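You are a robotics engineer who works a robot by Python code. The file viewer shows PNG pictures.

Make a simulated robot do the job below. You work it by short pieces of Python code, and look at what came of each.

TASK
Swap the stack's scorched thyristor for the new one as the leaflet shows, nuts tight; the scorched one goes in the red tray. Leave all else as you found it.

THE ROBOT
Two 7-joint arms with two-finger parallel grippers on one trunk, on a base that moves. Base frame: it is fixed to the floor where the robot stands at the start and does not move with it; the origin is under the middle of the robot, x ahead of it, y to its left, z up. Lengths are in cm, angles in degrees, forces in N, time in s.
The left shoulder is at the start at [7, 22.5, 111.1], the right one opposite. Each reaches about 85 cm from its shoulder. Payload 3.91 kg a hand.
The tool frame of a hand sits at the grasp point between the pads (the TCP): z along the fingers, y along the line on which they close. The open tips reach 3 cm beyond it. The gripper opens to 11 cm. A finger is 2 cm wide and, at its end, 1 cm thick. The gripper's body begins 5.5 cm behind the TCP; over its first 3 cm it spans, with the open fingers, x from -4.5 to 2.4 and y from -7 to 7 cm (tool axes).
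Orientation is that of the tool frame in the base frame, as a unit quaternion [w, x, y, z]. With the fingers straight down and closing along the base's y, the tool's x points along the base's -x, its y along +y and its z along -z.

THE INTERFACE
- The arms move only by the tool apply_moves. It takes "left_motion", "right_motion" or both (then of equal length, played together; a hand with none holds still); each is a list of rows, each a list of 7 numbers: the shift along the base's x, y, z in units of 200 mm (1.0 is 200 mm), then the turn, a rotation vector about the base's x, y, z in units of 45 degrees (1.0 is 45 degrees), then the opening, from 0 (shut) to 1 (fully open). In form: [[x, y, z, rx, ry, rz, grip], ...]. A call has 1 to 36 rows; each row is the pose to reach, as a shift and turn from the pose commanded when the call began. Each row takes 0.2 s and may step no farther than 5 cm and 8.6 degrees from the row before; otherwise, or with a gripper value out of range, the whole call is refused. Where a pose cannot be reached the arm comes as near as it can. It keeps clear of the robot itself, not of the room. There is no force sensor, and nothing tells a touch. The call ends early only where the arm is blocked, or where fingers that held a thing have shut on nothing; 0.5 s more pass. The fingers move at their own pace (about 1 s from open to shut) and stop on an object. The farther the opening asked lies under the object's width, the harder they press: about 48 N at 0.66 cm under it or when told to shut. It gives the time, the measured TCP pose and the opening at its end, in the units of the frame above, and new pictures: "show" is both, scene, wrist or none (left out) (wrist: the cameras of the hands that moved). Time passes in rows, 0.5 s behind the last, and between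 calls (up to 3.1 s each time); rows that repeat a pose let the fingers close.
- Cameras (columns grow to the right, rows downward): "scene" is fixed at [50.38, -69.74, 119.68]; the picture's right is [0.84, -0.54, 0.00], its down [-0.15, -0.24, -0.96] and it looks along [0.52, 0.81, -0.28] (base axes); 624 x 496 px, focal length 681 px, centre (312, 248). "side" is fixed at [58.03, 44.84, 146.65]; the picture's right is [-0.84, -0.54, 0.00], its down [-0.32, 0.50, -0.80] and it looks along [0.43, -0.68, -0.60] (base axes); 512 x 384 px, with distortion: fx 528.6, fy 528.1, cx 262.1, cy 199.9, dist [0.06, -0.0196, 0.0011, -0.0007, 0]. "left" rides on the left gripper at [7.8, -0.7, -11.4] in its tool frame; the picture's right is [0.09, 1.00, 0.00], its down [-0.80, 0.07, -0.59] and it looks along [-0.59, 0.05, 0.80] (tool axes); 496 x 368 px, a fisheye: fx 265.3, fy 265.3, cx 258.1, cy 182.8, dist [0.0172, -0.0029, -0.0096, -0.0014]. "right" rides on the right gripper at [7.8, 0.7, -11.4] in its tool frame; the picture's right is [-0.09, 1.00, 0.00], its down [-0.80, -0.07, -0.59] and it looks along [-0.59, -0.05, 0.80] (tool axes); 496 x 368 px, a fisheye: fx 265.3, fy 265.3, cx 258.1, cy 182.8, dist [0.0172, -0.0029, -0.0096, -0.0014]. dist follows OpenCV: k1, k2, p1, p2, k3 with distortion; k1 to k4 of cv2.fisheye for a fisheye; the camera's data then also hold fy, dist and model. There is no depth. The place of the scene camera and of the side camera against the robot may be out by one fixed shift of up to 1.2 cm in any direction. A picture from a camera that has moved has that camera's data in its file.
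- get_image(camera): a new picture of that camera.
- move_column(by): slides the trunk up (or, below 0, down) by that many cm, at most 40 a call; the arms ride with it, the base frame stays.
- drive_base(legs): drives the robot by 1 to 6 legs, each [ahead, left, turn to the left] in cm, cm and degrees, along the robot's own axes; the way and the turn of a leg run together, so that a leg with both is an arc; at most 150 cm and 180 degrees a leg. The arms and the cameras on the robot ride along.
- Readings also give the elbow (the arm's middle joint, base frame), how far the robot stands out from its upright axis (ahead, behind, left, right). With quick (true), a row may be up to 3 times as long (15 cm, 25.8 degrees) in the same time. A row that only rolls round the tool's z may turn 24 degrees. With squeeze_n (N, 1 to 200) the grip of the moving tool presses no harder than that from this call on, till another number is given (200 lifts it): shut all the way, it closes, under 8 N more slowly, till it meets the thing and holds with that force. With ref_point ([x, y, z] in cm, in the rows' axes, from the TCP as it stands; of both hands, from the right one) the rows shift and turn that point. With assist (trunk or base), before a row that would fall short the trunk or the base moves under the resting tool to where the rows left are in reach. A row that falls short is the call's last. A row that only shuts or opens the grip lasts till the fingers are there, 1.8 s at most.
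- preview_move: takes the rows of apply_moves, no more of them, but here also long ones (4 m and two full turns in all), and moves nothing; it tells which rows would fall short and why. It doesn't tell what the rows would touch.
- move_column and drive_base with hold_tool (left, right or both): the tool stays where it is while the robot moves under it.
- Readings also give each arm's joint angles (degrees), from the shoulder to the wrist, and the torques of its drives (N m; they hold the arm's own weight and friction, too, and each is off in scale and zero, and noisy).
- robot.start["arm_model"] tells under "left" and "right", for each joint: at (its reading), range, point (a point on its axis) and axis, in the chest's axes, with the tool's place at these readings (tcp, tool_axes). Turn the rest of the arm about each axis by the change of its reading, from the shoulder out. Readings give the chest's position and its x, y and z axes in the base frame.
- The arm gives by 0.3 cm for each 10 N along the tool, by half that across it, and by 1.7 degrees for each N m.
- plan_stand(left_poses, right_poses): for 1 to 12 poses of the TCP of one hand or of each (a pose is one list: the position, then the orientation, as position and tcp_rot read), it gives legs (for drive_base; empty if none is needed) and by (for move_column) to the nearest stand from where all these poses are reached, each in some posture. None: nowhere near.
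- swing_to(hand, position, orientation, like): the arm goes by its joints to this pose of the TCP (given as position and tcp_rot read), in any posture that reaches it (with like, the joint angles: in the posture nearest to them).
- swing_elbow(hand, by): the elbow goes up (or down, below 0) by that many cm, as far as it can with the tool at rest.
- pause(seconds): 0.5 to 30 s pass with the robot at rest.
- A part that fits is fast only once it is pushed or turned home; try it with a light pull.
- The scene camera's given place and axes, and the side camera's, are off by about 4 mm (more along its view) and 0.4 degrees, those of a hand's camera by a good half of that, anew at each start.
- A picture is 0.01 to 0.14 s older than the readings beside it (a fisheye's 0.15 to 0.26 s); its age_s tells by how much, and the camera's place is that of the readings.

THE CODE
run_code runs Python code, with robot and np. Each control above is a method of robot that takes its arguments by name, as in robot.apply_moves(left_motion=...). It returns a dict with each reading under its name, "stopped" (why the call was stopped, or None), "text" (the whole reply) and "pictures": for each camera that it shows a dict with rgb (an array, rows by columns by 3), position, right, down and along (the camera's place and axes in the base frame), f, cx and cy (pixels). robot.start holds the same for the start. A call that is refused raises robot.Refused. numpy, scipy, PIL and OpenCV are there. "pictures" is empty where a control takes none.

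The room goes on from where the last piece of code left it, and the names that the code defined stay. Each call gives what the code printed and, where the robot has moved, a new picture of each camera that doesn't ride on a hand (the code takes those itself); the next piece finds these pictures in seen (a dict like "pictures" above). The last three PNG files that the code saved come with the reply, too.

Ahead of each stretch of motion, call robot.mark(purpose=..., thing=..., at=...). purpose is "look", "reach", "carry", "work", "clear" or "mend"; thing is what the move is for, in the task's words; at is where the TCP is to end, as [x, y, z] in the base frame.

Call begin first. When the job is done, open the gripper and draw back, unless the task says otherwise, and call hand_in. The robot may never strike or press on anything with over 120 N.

Request:
begin()

```text
The code runs in /workdir/runs/start0.
time: 0.0
left_position: [45.81, 14.32, 105.73]
left_tcp_rot: [0.001, 0.0, 1.0, -0.001]
left_grip_width: 11.01
left_joint angles: [140.5, 29.7, -117.2, 101.0, -83.8, 41.8, 153.0]
left_joint torques: [12.64, -0.85, 5.59, -4.89, -0.01, 0.03, 0.16]
left_elbow: [24.81, 35.69, 131.14]
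right_position: [48.88, -22.52, 103.79]
right_tcp_rot: [-0.001, -0.001, 1.0, -0.001]
right_grip_width: 11.0
right_joint angles: [141.3, 35.8, -126.7, 96.8, -83.8, 38.7, 139.7]
right_joint torques: [14.03, -2.39, 5.84, -4.52, -0.12, 0.07, 0.01]
right_elbow: [23.63, -38.83, 130.17]
trunk travel left (down, up): [-60.6, 33.4]
robot x, y, heading: [-0.31, 0.33, -0.0]
stands out: [54.0, 26.5, 43.3, 46.8]
chest position: [0.57, 0.01, 111.11]
chest axes: [[1.0, 0.0, -0.004], [0.0, 1.0, 0.0003], [0.004, -0.0003, 1.0]]
at 0 s; pictures: scene, side
```

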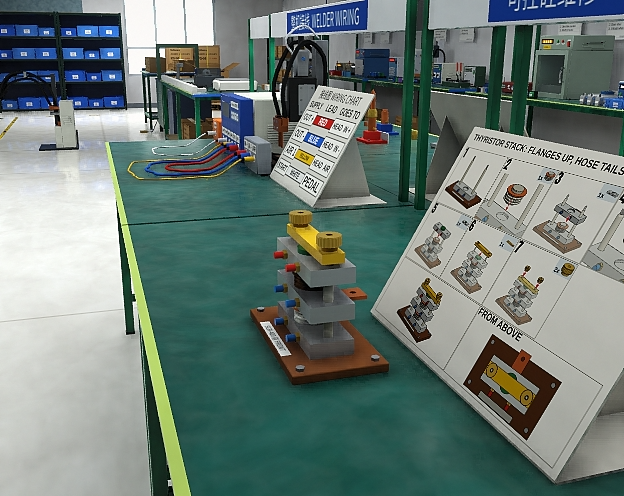

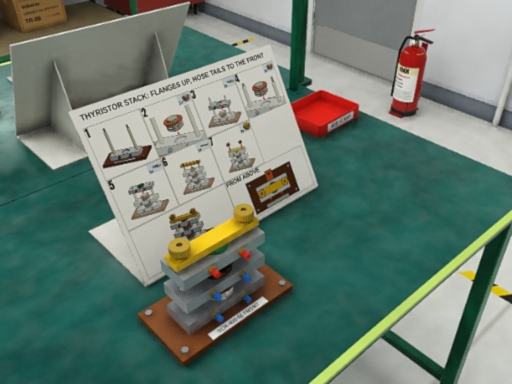

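```python
from PIL import Image
import cv2, os, json
print(robot.start.keys())
print(robot.start['text'])
print(robot.start['arm_model'])
P={}
for c in ['scene','side','left','right']:
    r=robot.get_image(camera=c)
    p=r['pictures'][c]
    P[c]=p
    print(c,{k:v for k,v in p.items() if k!='rgb'})
def save(p,name,scale=2,crop=None):
    im=Image.fromarray(p['rgb'] if isinstance(p,dict) else p)
    if crop: im=im.crop(crop)
    im=im.resize((int(im.width*scale),int(im.height*scale)),Image.BICUBIC)
    im.save(name)
save(P['left'],'l.png');save(P['right'],'r.png');save(P['scene'],'s.png',4,(360,110,624,496))
```

```text
dict_keys(['stopped', 'text', 'time', 'left_position', 'left_tcp_rot', 'left_grip_width', 'left_joint angles', 'left_joint torques', 'left_elbow', 'right_position', 'right_tcp_rot', 'right_grip_width', 'right_joint angles', 'right_joint torques', 'right_elbow', 'trunk travel left (down, up)', 'robot x, y, heading', 'stands out', 'chest position', 'chest axes', 'pictures', 'arm_model'])
time: 0.0
left_position: [45.81, 14.32, 105.73]
left_tcp_rot: [0.001, 0.0, 1.0, -0.001]
left_grip_width: 11.01
left_joint angles: [140.5, 29.7, -117.2, 101.0, -83.8, 41.8, 153.0]
left_joint torques: [12.64, -0.85, 5.59, -4.89, -0.01, 0.03, 0.16]
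left_elbow: [24.81, 35.69, 131.14]
right_position: [48.88, -22.52, 103.79]
right_tcp_rot: [-0.001, -0.001, 1.0, -0.001]
right_grip_width: 11.0
right_joint angles: [141.3, 35.8, -126.7, 96.8, -83.8, 38.7, 139.7]
right_joint torques: [14.03, -2.39, 5.84, -4.52, -0.12, 0.07, 0.01]
right_elbow: [23.63, -38.83, 130.17]
trunk travel left (down, up): [-60.6, 33.4]
robot x, y, heading: [-0.31, 0.33, -0.0]
stands out: [54.0, 26.5, 43.3, 46.8]
chest position: [0.57, 0.01, 111.11]
chest axes: [[1.0, 0.0, -0.004], [0.0, 1.0, 0.0003], [0.004, -0.0003, 1.0]]
{'left': {'at': [140.55, 29.66, -117.24, 100.97, -83.75, 41.75, 152.98], 'range': [[-66.0, 170.0], [-23.0, 147.0], [-147.0, 147.0], [2.0, 144.0], [-84.0, 84.0], [-115.0, 115.0], [-172.0, 172.0]], 'point': [[6.55, 15.53, 0.04], [6.55, 22.53, 0.04], [11.5, 26.99, 6.1], [24.3, 35.84, 20.33], [40.35, 12.22, 19.47], [44.84, 14.49, 13.91], [44.88, 14.48, 8.41]], 'axis': [[0.0, -1.0, 0.0003], [-0.7747, 0.0002, 0.6323], [-0.5495, -0.4951, -0.6731], [0.5456, 0.3975, -0.7378], [-0.6598, -0.3391, -0.6706], [-0.4543, 0.8909, -0.0035], [-0.0072, 0.0002, 1.0]], 'slides': [False, False, False, False, False, False, False], 'tcp': [44.97, 14.48, -5.09], 'tool_axes': [[-1.0, 0.0001, -0.0072], [0.0001, 1.0, -0.0002], [0.0072, -0.0002, -1.0]]}, 'right': {'at': [141.27, 35.81, -126.72, 96.79, -83.79, 38.72, 139.75], 'range': [[-66.0, 170.0], [-23.0, 147.0], [-147.0, 147.0], [2.0, 144.0], [-84.0, 84.0], [-115.0, 115.0], [-172.0, 172.0]], 'point': [[6.55, -15.47, 0.05], [6.55, -22.47, 0.05], [11.1, -27.73, 5.77], [23.22, -38.71, 19.09], [44.21, -19.35, 18.06], [47.82, -22.39, 12.23], [47.86, -22.39, 6.73]], 'axis': [[0.0, -1.0, 0.0003], [0.7826, -0.0002, -0.6226], [0.5049, -0.5849, 0.6348], [-0.4095, 0.4851, 0.7726], [0.5911, -0.504, 0.6297], [0.6465, 0.7629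, 0.0036], [0.0065, -0.0007, -1.0]], 'slides': [False, False, False, False, False, False, False], 'tcp': [47.95, -22.4, -6.77], 'tool_axes': [[-1.0, 0.0005, -0.0065], [0.0005, 1.0, -0.0007], [0.0065, -0.0007, -1.0]]}}
scene {'position': array([ 50.38, -69.74, 119.68]), 'right': array([ 0.8437, -0.5369,  0.    ]), 'down': array([-0.1511, -0.2374, -0.9596]), 'along': array([ 0.5152,  0.8096, -0.2814]), 'f': 681.4, 'cx': 312.0, 'cy': 248.0, 'age_s': 0.045}
side {'position': array([ 58.03,  44.84, 146.65]), 'right': array([-0.8444, -0.5357,  0.    ]), 'down': array([-0.3198,  0.5041, -0.8023]), 'along': array([ 0.4298, -0.6774, -0.597 ]), 'f': 528.6, 'cx': 262.1, 'cy': 199.9, 'fy': 528.1, 'dist': array([ 0.06  , -0.0196,  0.0011, -0.0007,  0.    ]), 'model': 'radial', 'age_s': 0.04}
left {'position': array([ 38.23,  13.66, 116.94]), 'right': array([-8.780e-02,  9.961e-01,  6.000e-04]), 'down': array([0.8016, 0.0704, 0.5936]), 'along': array([ 0.5913,  0.0526, -0.8047]), 'f': 265.3, 'cx': 258.1, 'cy': 182.8, 'fy': 265.3, 'dist': array([ 0.0172, -0.0029, -0.0096, -0.0014]), 'model': 'fisheye', 'age_s': 0.184}
right {'position': array([ 41.03, -21.76, 115.27]), 'right': array([ 8.850e-02,  9.961e-01, -2.000e-04]), 'down': array([ 0.8018, -0.0711,  0.5933]), 'along': array([ 0.591 , -0.0527, -0.8049]), 'f': 265.3, 'cx': 258.1, 'cy': 182.8, 'fy': 265.3, 'dist': array([ 0.0172, -0.0029, -0.0096, -0.0014]), 'model': 'fisheye', 'age_s': 0.196}
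at 0 s; pictures: l.png, r.png, s.png
```

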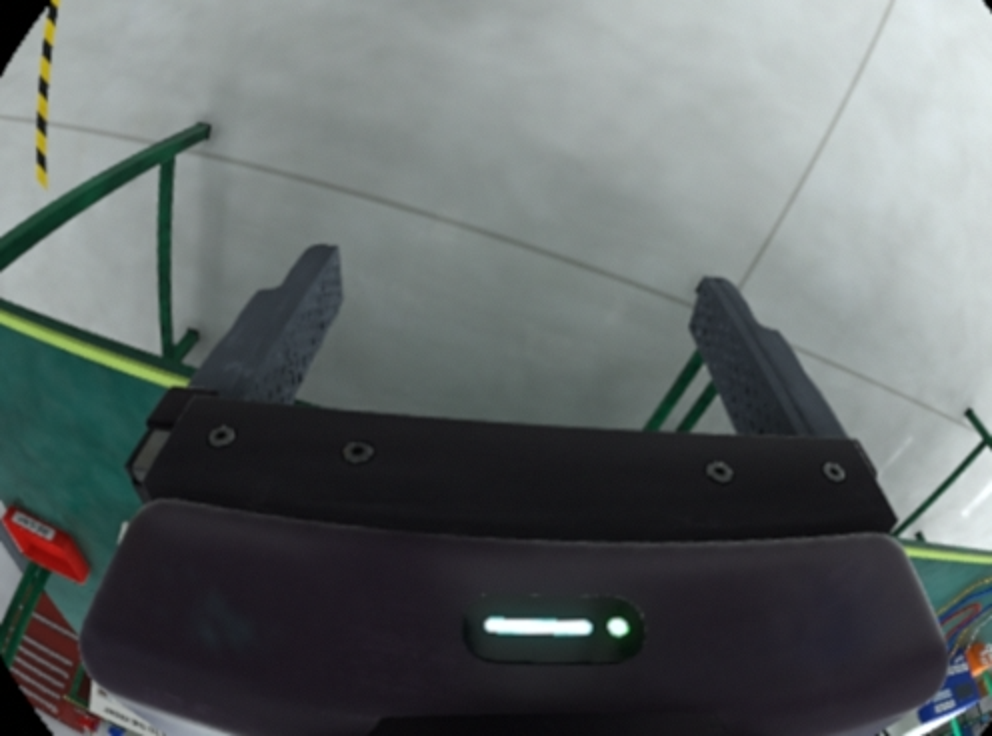

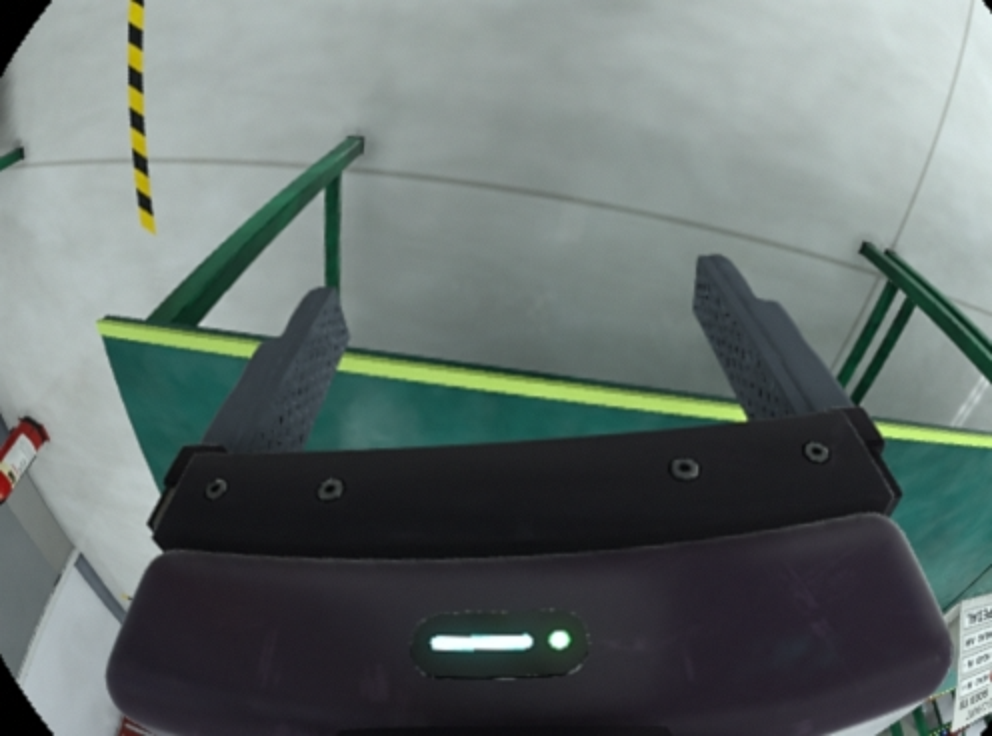

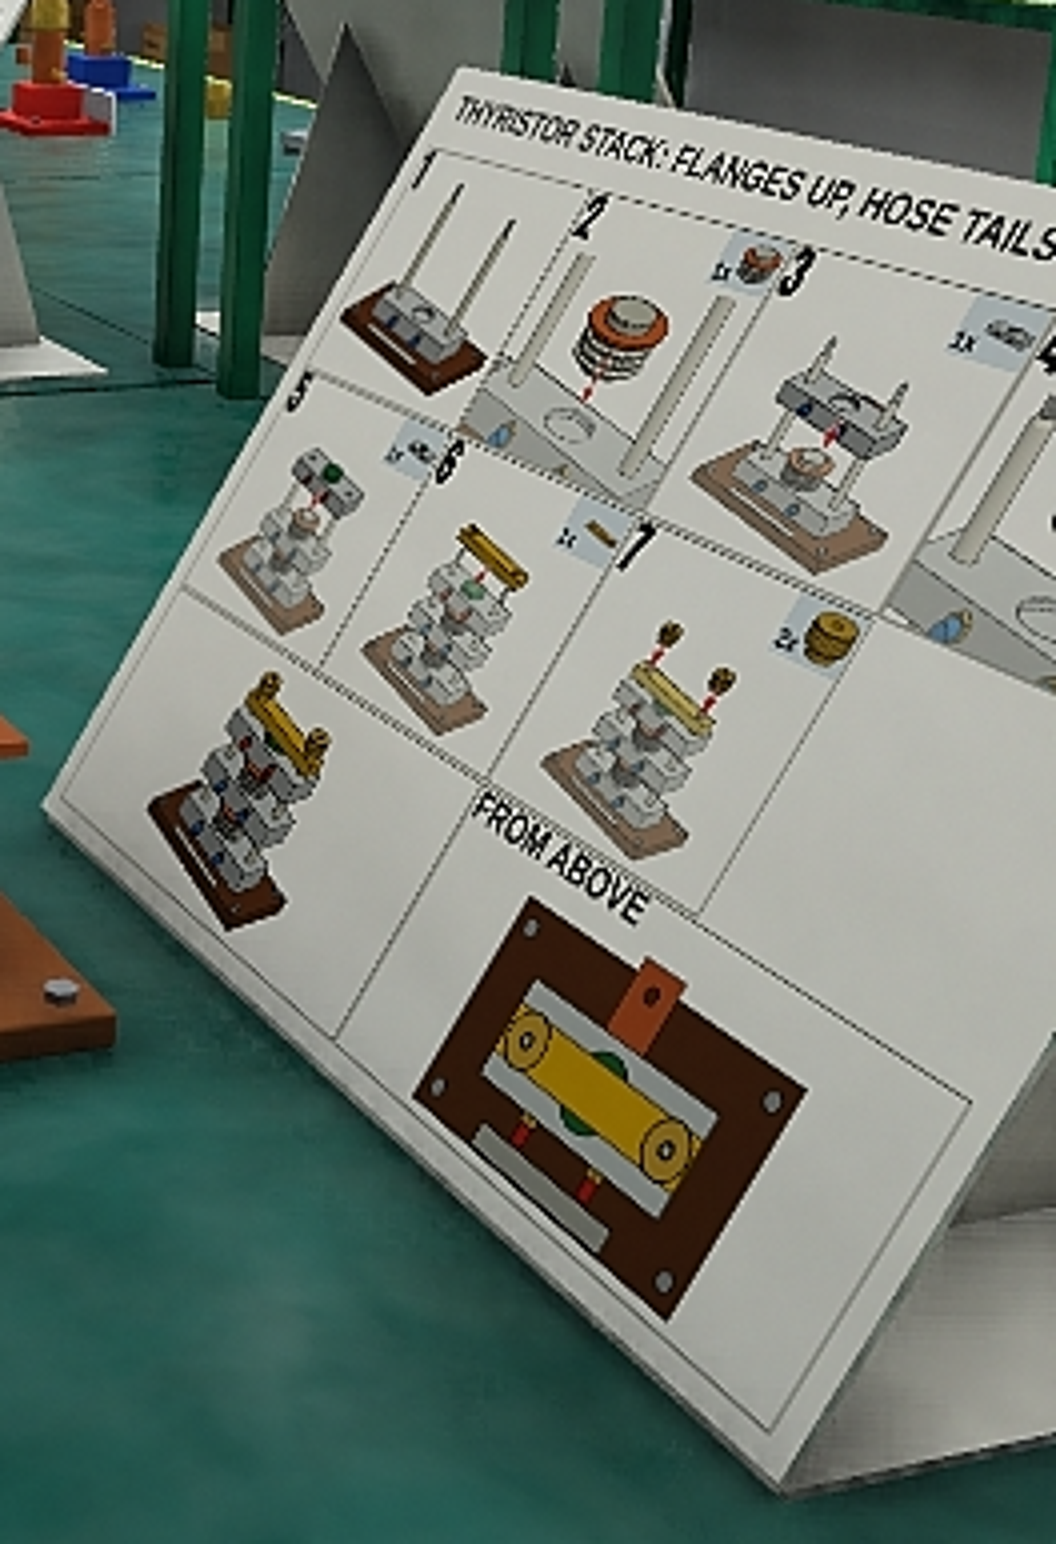

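```python
def grab(c,n=6):
    acc=None
    for i in range(n):
        p=robot.get_image(camera=c)['pictures'][c]
        a=p['rgb'].astype(float)
        acc=a if acc is None else acc+a
    p=dict(p); p['rgb']=np.clip(acc/n+0.5,0,255).astype(np.uint8)
    return p
for c in ['scene','side']: P[c]=grab(c)
print(robot.get_image(camera='scene')['text'])
save(P['scene'],'s.png',6,(235,195,405,395));save(P['side'],'d.png',6,(125,190,305,370));save(P['side'],'d2.png',4,(60,30,380,290))
```

```text
taken
at 0 s; pictures: s.png, d.png, d2.png
```

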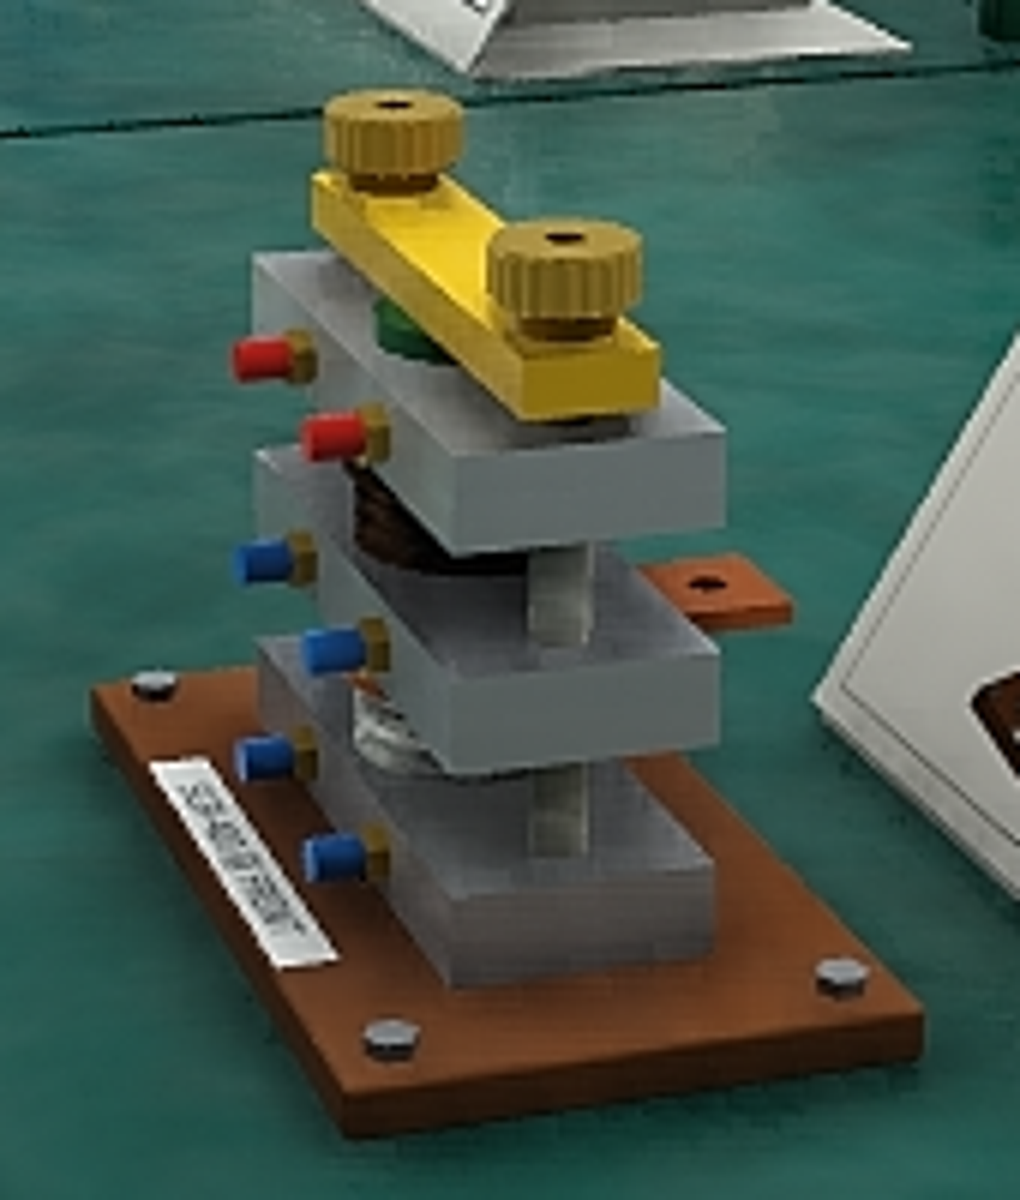

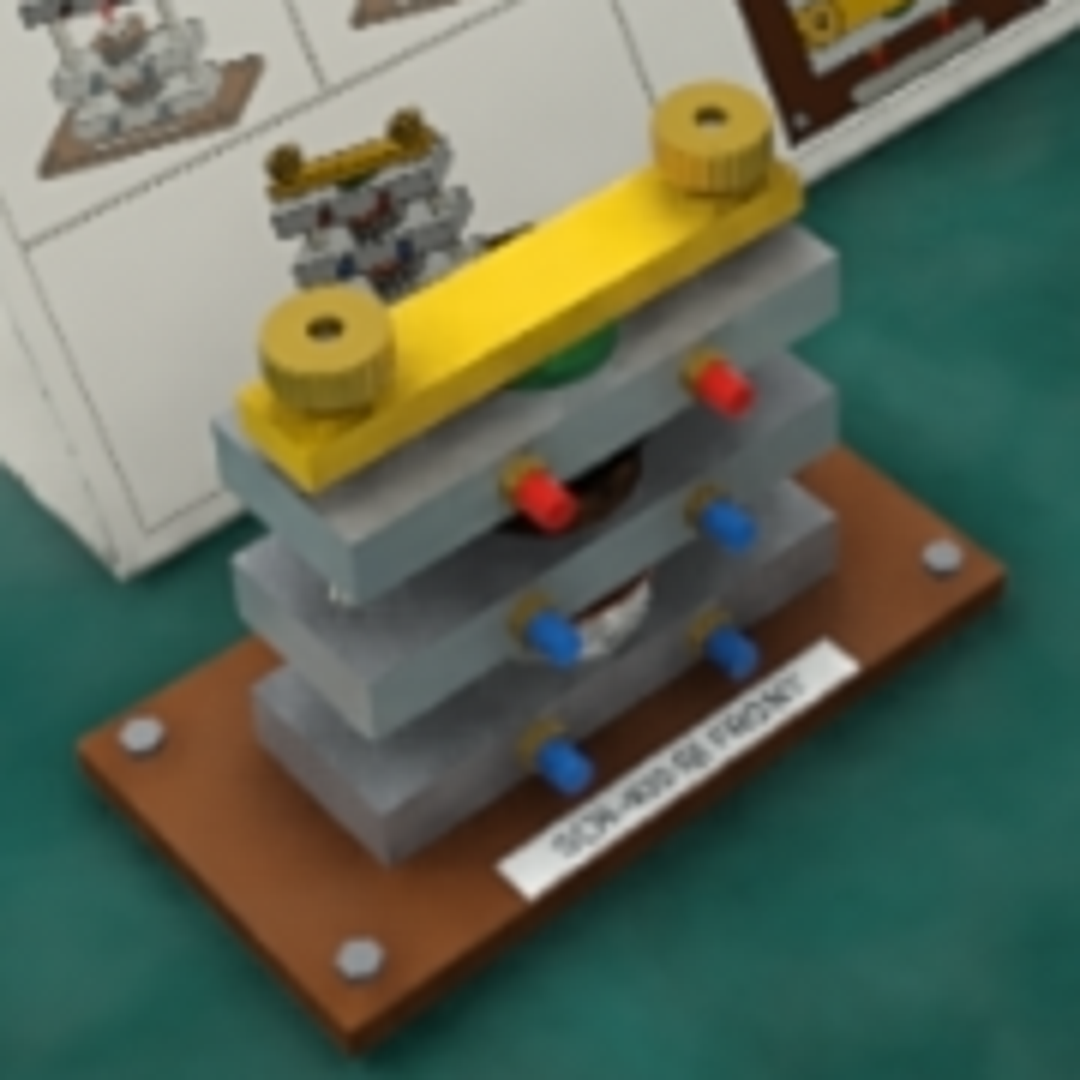

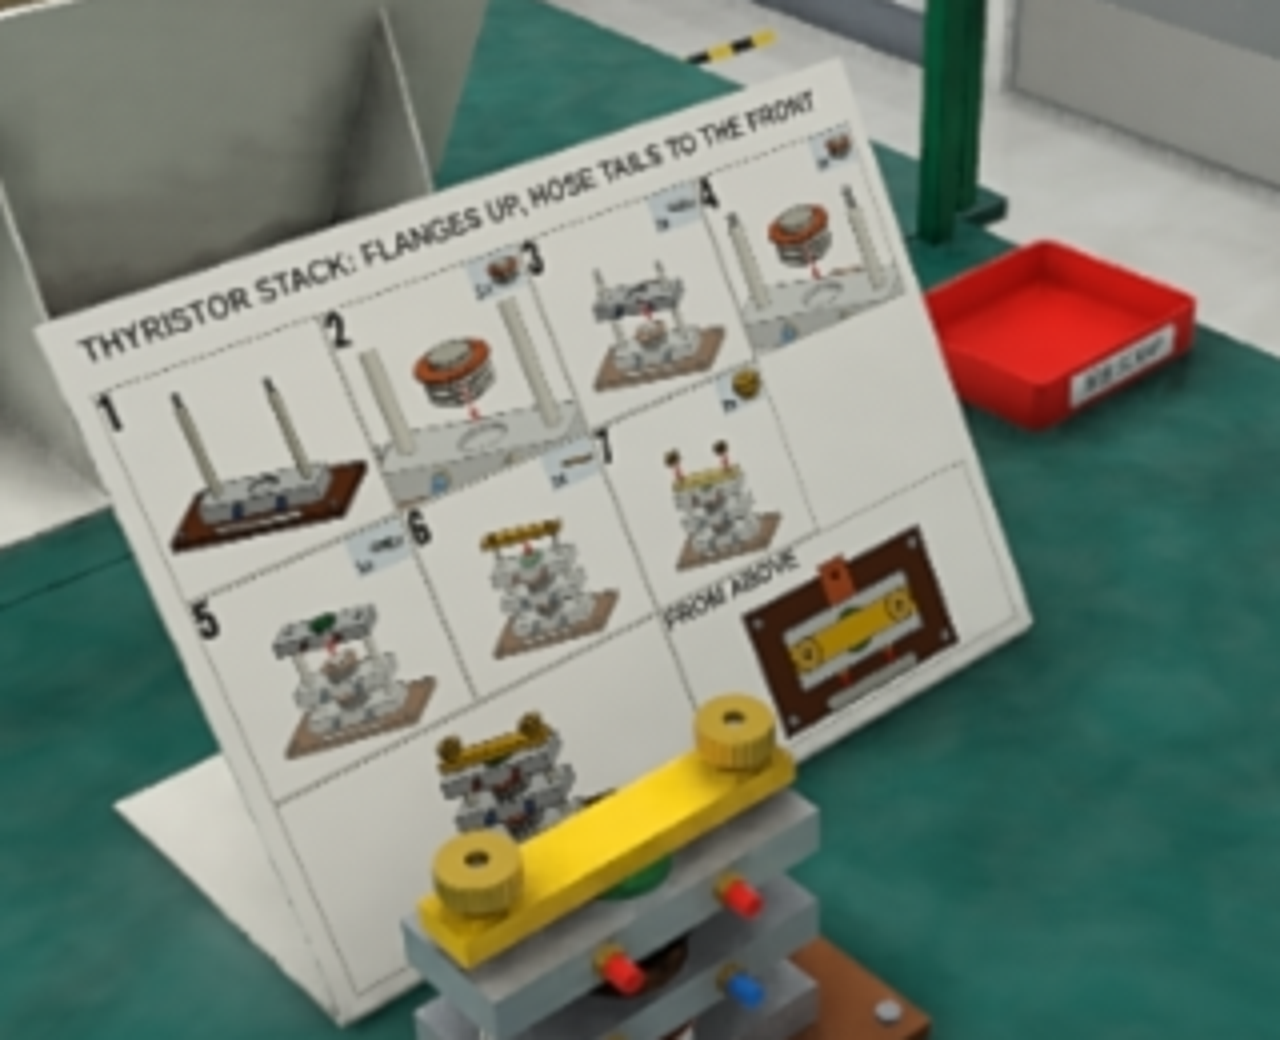

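```python
from scipy.spatial.transform import Rotation as Rot
from scipy.optimize import least_squares
np.set_printoptions(precision=2,suppress=True,linewidth=150)
def K(p): return np.array([[p['f'],0,p['cx']],[0,p.get('fy',p['f']),p['cy']],[0,0,1.]])
def Rm(p): return np.array([p['right'],p['down'],p['along']]).T
def ray(p,uv):
    uv=np.array(uv,float).reshape(1,1,2)
    m=p.get('model')
    if m=='fisheye': n=cv2.fisheye.undistortPoints(uv,K(p),np.array(p['dist'],float)).ravel()
    elif m=='radial': n=cv2.undistortPoints(uv,K(p),np.array(p['dist'],float)).ravel()
    else: n=((uv.ravel()-[p['cx'],p['cy']])/p['f'])
    d=Rm(p)@np.array([n[0],n[1],1.]); return np.array(p['position'],float),d/np.linalg.norm(d)
def proj(p,X):
    X=np.array(X,float).reshape(-1,3); c=(X-p['position'])@Rm(p)
    m=p.get('model')
    if m=='fisheye':
        r=np.hypot(c[:,0],c[:,1]); th=np.arctan2(r,c[:,2]); k=p['dist']
        td=th*(1+k[0]*th**2+k[1]*th**4+k[2]*th**6+k[3]*th**8); s=td/np.maximum(r,1e-9)
        return np.c_[p['f']*c[:,0]*s+p['cx'],p['fy']*c[:,1]*s+p['cy']]
    d=np.array(p['dist'],float) if m=='radial' else np.zeros(5)
    return cv2.projectPoints(c.reshape(-1,1,3),np.zeros(3),np.zeros(3),K(p),d)[0].reshape(-1,2)
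def tri(*obs):
    A=np.zeros((3,3));b=np.zeros(3);rs=[ray(p,uv) for p,uv in obs]
    for o,d in rs:
        M=np.eye(3)-np.outer(d,d);A+=M;b+=M@o
    X=np.linalg.solve(A,b)
    return X,[round(float(np.linalg.norm(np.cross(X-o,d))),2) for o,d in rs]
def onz(p,uv,z):
    o,d=ray(p,uv); return o+d*(z-o[2])/d[2]
def un(uv,scale,org): return (np.array(uv)+0.5)/scale+np.array(org)-0.5
S=lambda u,v:(P['scene'],un((u,v),6,(235,195)))
D=lambda u,v:(P['side'],un((u,v),6,(125,190)))
pairs={'nutL':((394,104),(325,328)),'nutR':((565,237),(711,117)),
'boltFL':((153,682),(359,957)),'boltFR':((391,1035),(942,555)),
'baseFL':((91,689),(352,1030)),'baseFR':((343,1097),(1006,568)),
'topFL':((253,256),(353,543)),'topFR':((455,458),(838,257)),'topFRb':((455,556),(838,313)),
'midFL':((256,452),(372,681)),'midFR':((452,685),(837,391)),
'botFL':((259,639),(389,812)),'botFR':((450,896),(836,517)),
'barFL':((313,177),(311,456)),'barFR':((521,358),(803,180)),
'red1':((237,360),(562,514)),'red2':((309,437),(739,400)),
'leafL':((812,703),(122,580))}
T={}
for k,(a,b) in pairs.items():
    T[k],e=tri(S(*a),D(*b)); print(k,T[k],e)
save(P['scene'],'s.png',3,(100,80,440,300));save(P['side'],'d.png',2.5);
```

```text
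nutL [96.4   5.34 98.93] [0.11, 0.11]
nutR [93.45 -5.84 98.87] [0.11, 0.11]
boltFL [92.82 10.31 84.45] [0.24, 0.24]
boltFR [87.92 -8.43 84.37] [0.22, 0.22]
baseFL [91.91 11.74 83.99] [0.24, 0.24]
baseFR [86.37 -9.31 83.9 ] [0.28, 0.28]
topFL [94.1   7.63 95.27] [0.14, 0.14]
topFR [90.33 -6.76 95.13] [0.1, 0.1]
topFRb [90.33 -6.82 93.19] [0.14, 0.14]
midFL [94.08  7.55 90.67] [0.17, 0.17]
midFR [90.31 -6.77 90.52] [0.17, 0.17]
botFL [94.06  7.53 86.12] [0.15, 0.15]
botFR [90.29 -6.72 86.03] [0.16, 0.16]
barFL [95.44  7.25 96.99] [0.12, 0.12]
barFR [91.59 -7.04 96.96] [0.03, 0.03]
red1 [91.35  3.58 94.28] [0.1, 0.1]
red2 [90.   -1.8  94.28] [0.13, 0.13]
leafL [106.98   3.34  83.22] [0.19, 0.19]
at 0 s; pictures: s.png, d.png
```

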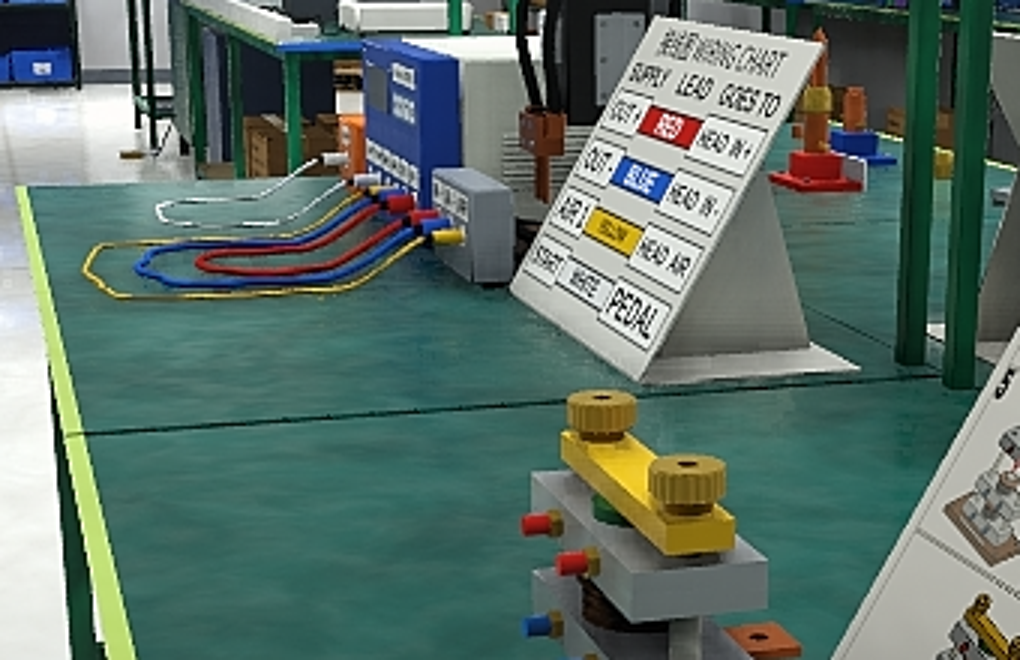

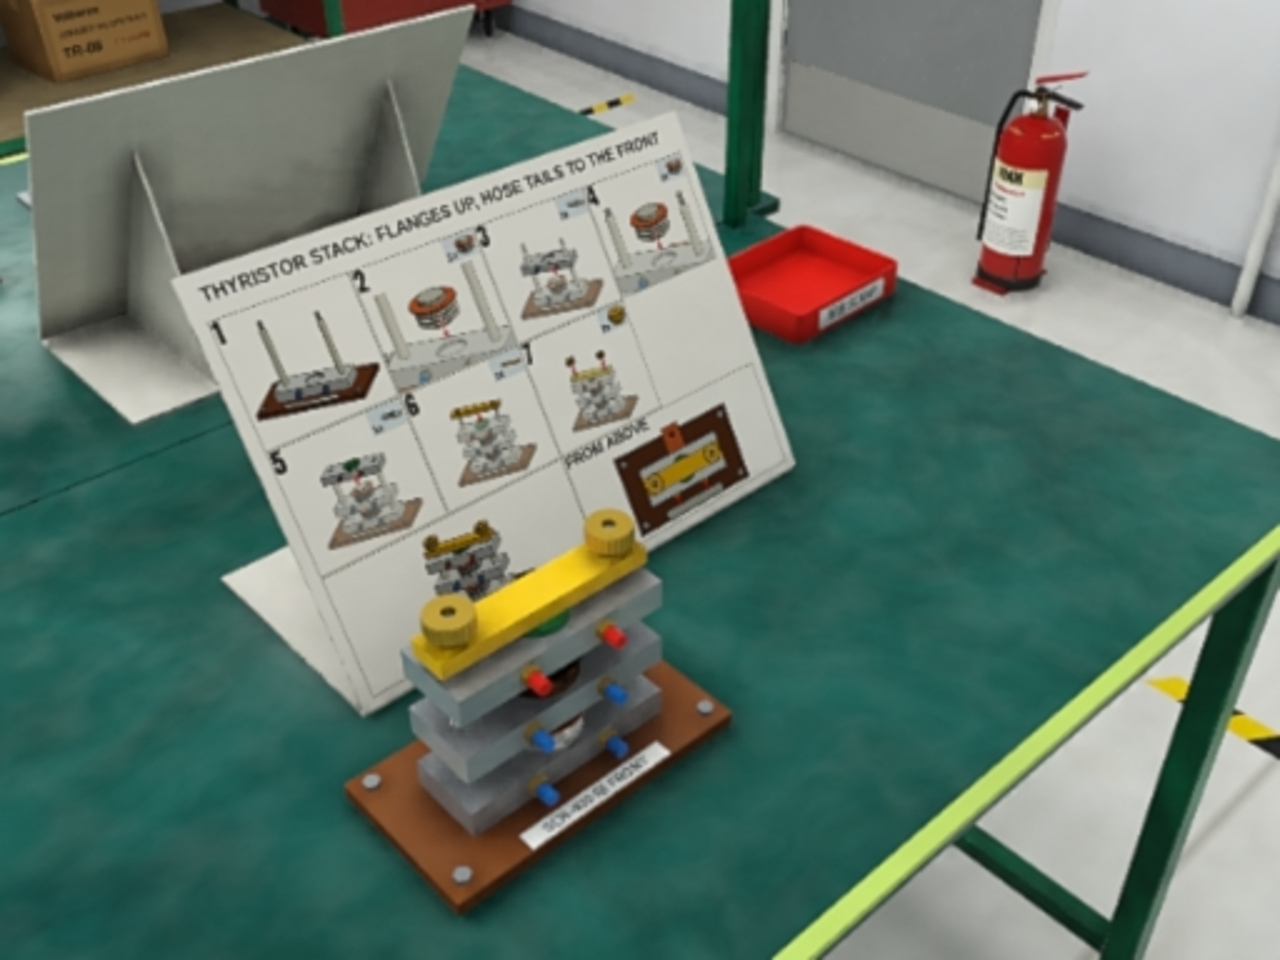

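```python
ZT=83.0
def topmap(p,z=ZT,xr=(40,170),yr=(-100,80),res=0.2):
    xs=np.arange(xr[1],xr[0],-res);ys=np.arange(yr[1],yr[0],-res)
    X,Y=np.meshgrid(xs,ys,indexing='ij');pts=np.c_[X.ravel(),Y.ravel(),np.full(X.size,z)]
    uv=proj(p,pts);c=(pts-p['position'])@Rm(p)
    bad=(c[:,2]/np.linalg.norm(c,axis=1))<(0.3 if p.get('model')=='fisheye' else 0.7)
    uv[bad]=-10
    return cv2.remap(p['rgb'],uv[:,0].reshape(X.shape).astype(np.float32),uv[:,1].reshape(X.shape).astype(np.float32),cv2.INTER_CUBIC)
def grid(im,xr=(40,170),yr=(-100,80),res=0.2,step=20):
    im=im.copy()
    for x in np.arange(np.ceil(xr[0]/step)*step,xr[1],step):
        r=int((xr[1]-x)/res);cv2.line(im,(0,r),(im.shape[1],r),(255,255,0),1);cv2.putText(im,'%g'%x,(2,r-2),0,0.4,(255,0,255),1)
    for y in np.arange(np.ceil(yr[0]/step)*step,yr[1],step):
        c=int((yr[1]-y)/res);cv2.line(im,(c,0),(c,im.shape[0]),(255,255,0),1);cv2.putText(im,'%g'%y,(c+2,12),0,0.4,(255,0,255),1)
    return im
P['left']=grab('left');P['right']=grab('right')
save(grid(topmap(P['scene'])),'a.png',1);save(grid(topmap(P['side'])),'b.png',1)
save(P['left'],'c.png',8,(0,200,110,368))
for uv in [(802,226),(897,262),(800,316)]:
    print(onz(P['side'],un(uv,2.5,(0,0)),86.5))
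print(onz(P['side'],un((800,343),2.5,(0,0)),83),onz(P['side'],un((794,466),2.5,(0,0)),83))
```

```text
[114.34 -72.65  86.5 ]
[102.41 -70.23  86.5 ]
[105.47 -55.13  86.5 ]
[105.76 -56.19  83.  ] [ 96.71 -37.64  83.  ]
at 0 s; pictures: a.png, b.png, c.png
```

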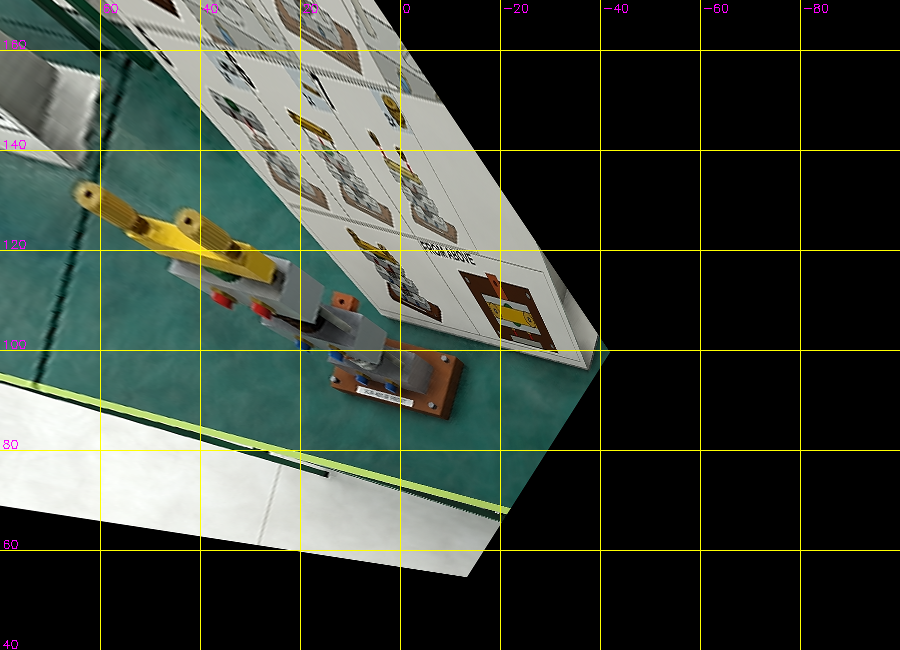

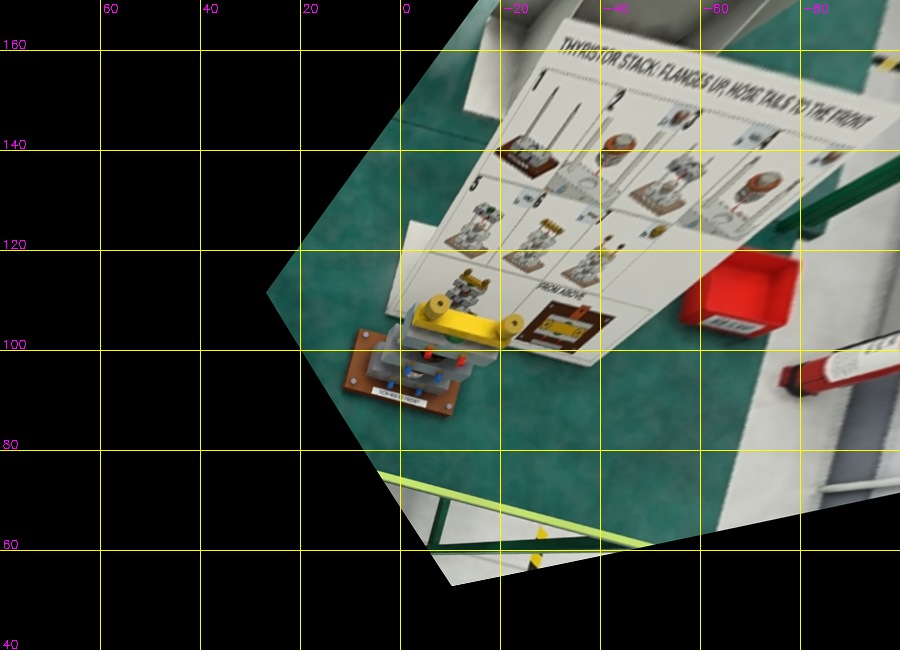

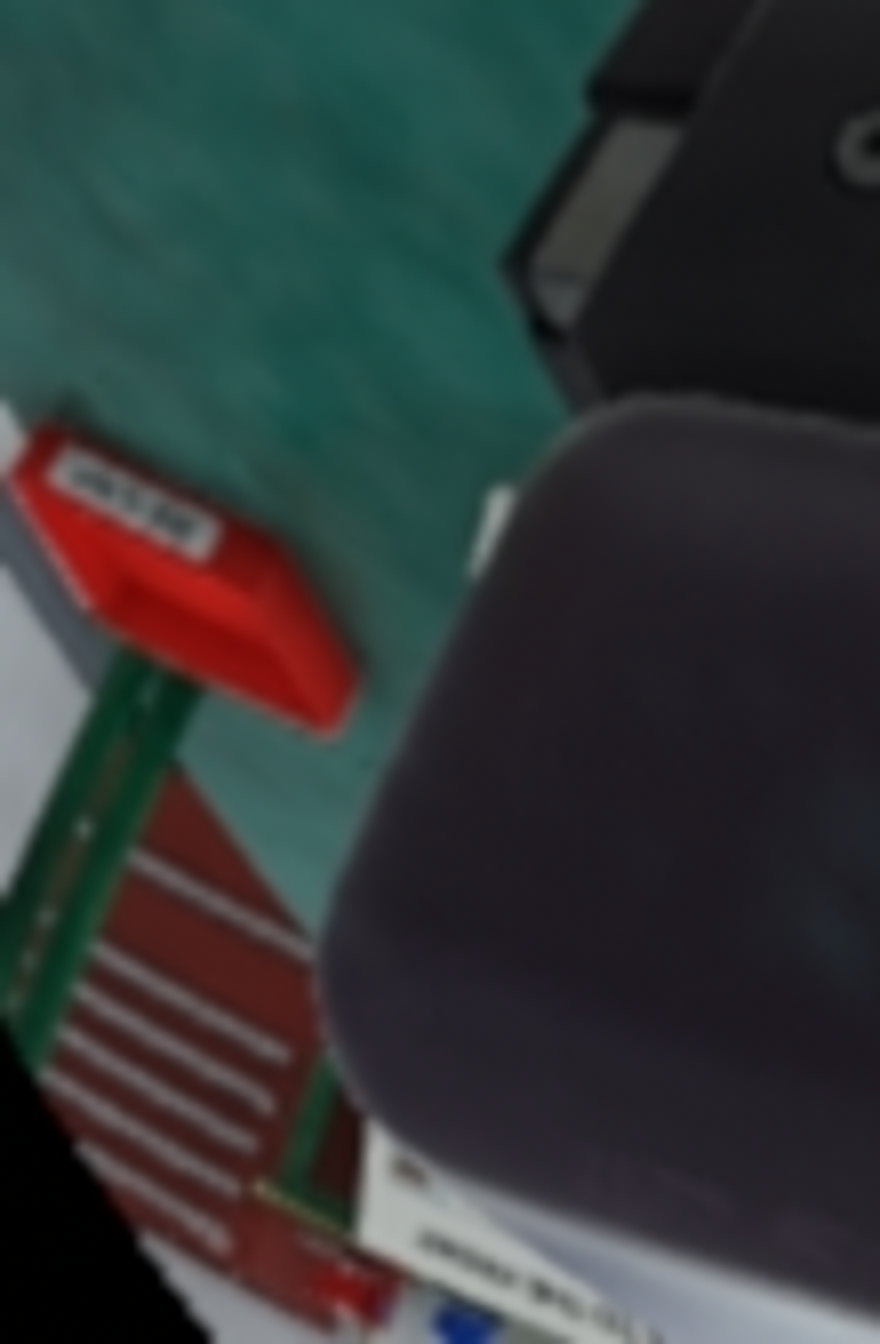

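```python
save(grid(topmap(P['right'])),'a.png',1);save(P['right'],'b.png',6,(400,190,496,368))
save(P['scene'],'c.png',4,(360,0,624,230))
```

```text
at 0 s; pictures: a.png, b.png, c.png
```

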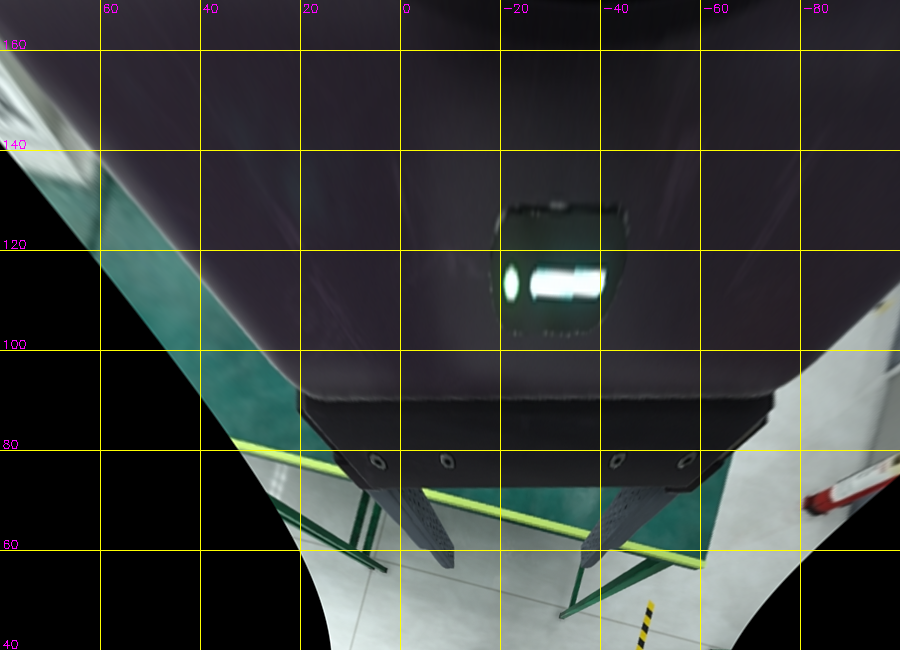

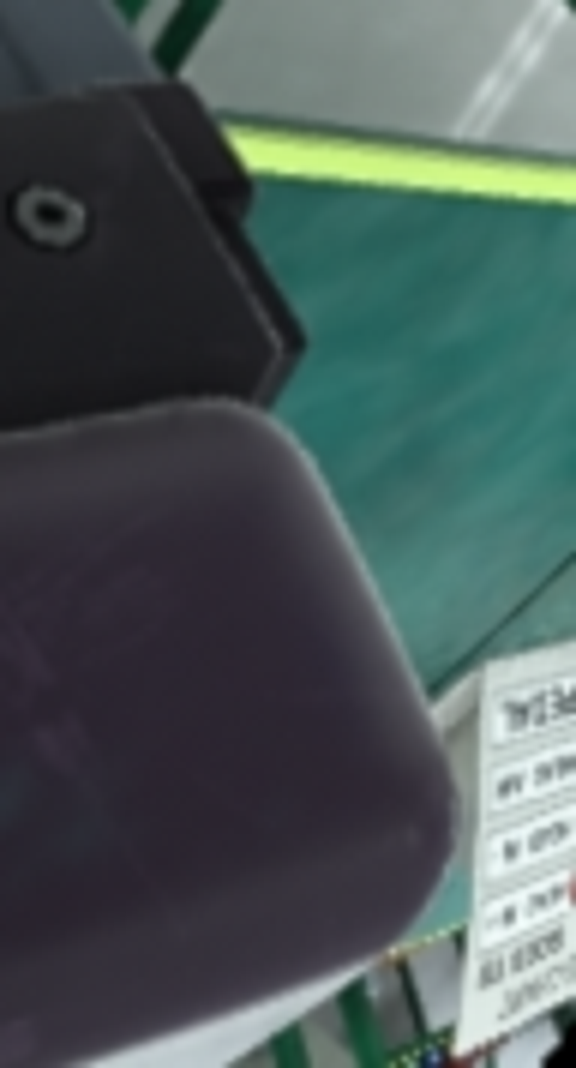

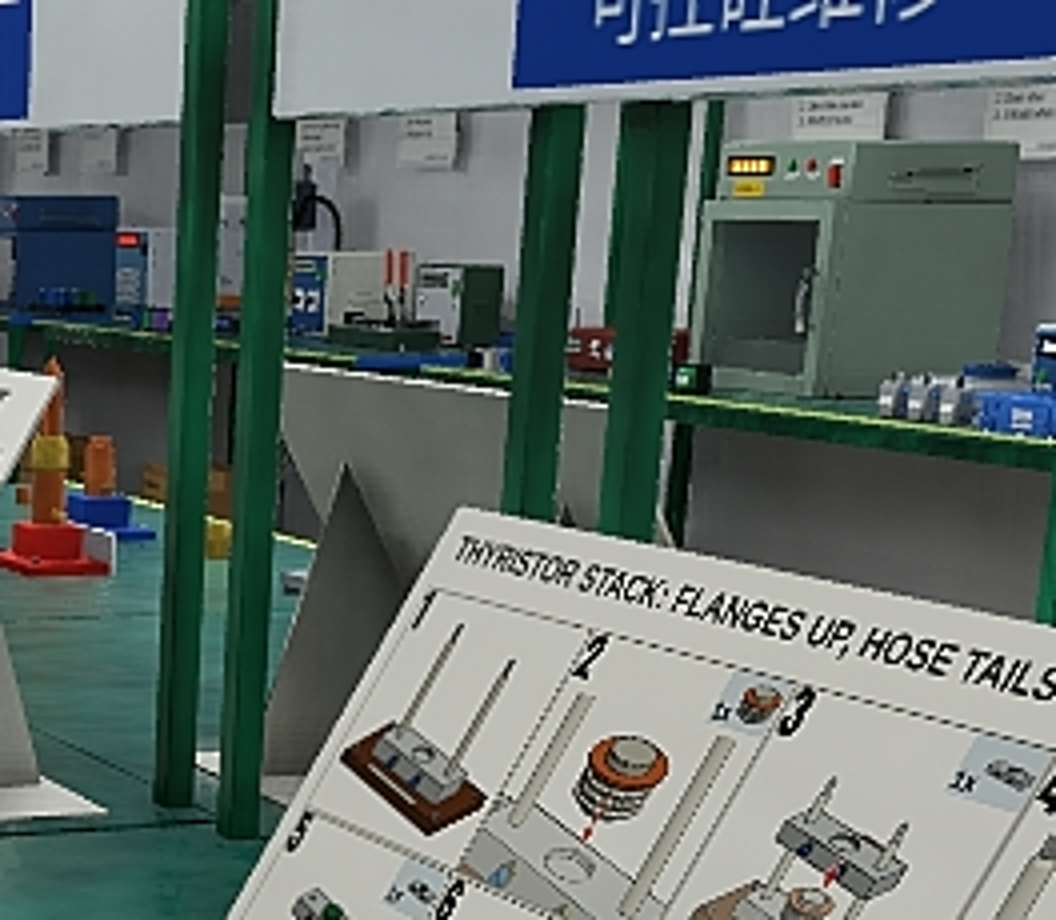

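```python
TH=np.degrees(np.arctan2(*(T['topFL']-T['topFR'])[[1,0]]))-90
print('TH',TH, np.degrees(np.arctan2(*(T['baseFL']-T['baseFR'])[[1,0]]))-90)
TH=-14.75
C0=(T['nutL']+T['nutR'])/2; C0[2]=0; print(C0)
Rb=Rot.from_euler('z',TH,degrees=True)
def B(u,v,z): return C0+Rb.apply([u,v,z])
def Bi(X): return Rb.inv().apply(np.array(X)-C0)
def q2R(q): return Rot.from_quat([q[1],q[2],q[3],q[0]])
def R2q(R): q=R.as_quat(); return [float(q[3]),float(q[0]),float(q[1]),float(q[2])]
DOWN=q2R([0,0,1,0])
def Rd(yaw,tilt=0): # yaw against the bench, tilt: fingers lean forward
    return Rot.from_euler('z',TH+yaw,degrees=True)*Rot.from_euler('y',-tilt,degrees=True)*DOWN
def pose(X,R): return [float(a) for a in X]+R2q(R)
for uv in [(802,226),(897,262),(800,316)]:
    print(Bi(onz(P['side'],un(uv,2.5,(0,0)),86)))
print(Bi([74.5,4,83]),Bi([61,-50,83]),Bi(T['leafL']),Bi([96.71,-37.64,83]),Bi([0,0,0]))
AM=robot.start['arm_model']
def fk(h,q):
    m=AM[h];R=Rot.identity();t=np.zeros(3);pts=[]
    for i in range(7):
        p=np.array(m['point'][i]);a=np.array(m['axis'][i]);a=a/np.linalg.norm(a)
        pts.append(R.apply(p)+t)
        Ri=Rot.from_rotvec(a*np.radians(q[i]-m['at'][i]))
        t=R.apply(p-Ri.apply(p))+t;R=R*Ri
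    return R.apply(m['tcp'])+t,R*Rot.from_matrix(np.array(m['tool_axes']).T),np.array(pts)
for tilt in [0,30,45]:
    print(tilt,robot.plan_stand(right_poses=[pose(B(30,-58,88),Rd(0,tilt))])['text'])
print(robot.plan_stand(left_poses=[pose(B(0,-5.8,101),Rd(0)),pose(B(10,32,87),Rd(0)),pose(B(-10,20,87),Rd(0))],right_poses=[pose(B(0,0,95),Rd(0))])['text'])
print(robot.plan_stand(left_poses=[pose(B(0,-5.8,101),Rd(0))],right_poses=[pose(B(0,0,95),Rd(0)),pose(B(30,-58,88),Rd(0,45))])['text'])
```

```text
TH -14.672026134972938 -14.75173993864938
[94.93 -0.25  0.  ]
[ 37.9  -65.89  86.  ]
[ 25.66 -66.6   86.  ]
[ 24.76 -51.09  86.  ]
[-20.83  -1.09  83.  ] [-20.14 -56.75  83.  ] [10.74  6.54 83.22] [ 11.24 -35.7   83.  ] [-91.86 -23.93   0.  ]
0 legs: [[52.5, -22.5, 0.0]]
by: 0.0
30 legs: [[45.0, -22.5, 0.0]]
by: 0.0
45 legs: [[45.0, -15.0, 0.0]]
by: 0.0
legs: [[52.5, 7.5, 0.0], [0.0, 0.0, -15.0]]
by: 0.0
legs: [[67.5, 0.0, 0.0]]
by: 0.0
at 0 s; pictures: scene, side
```

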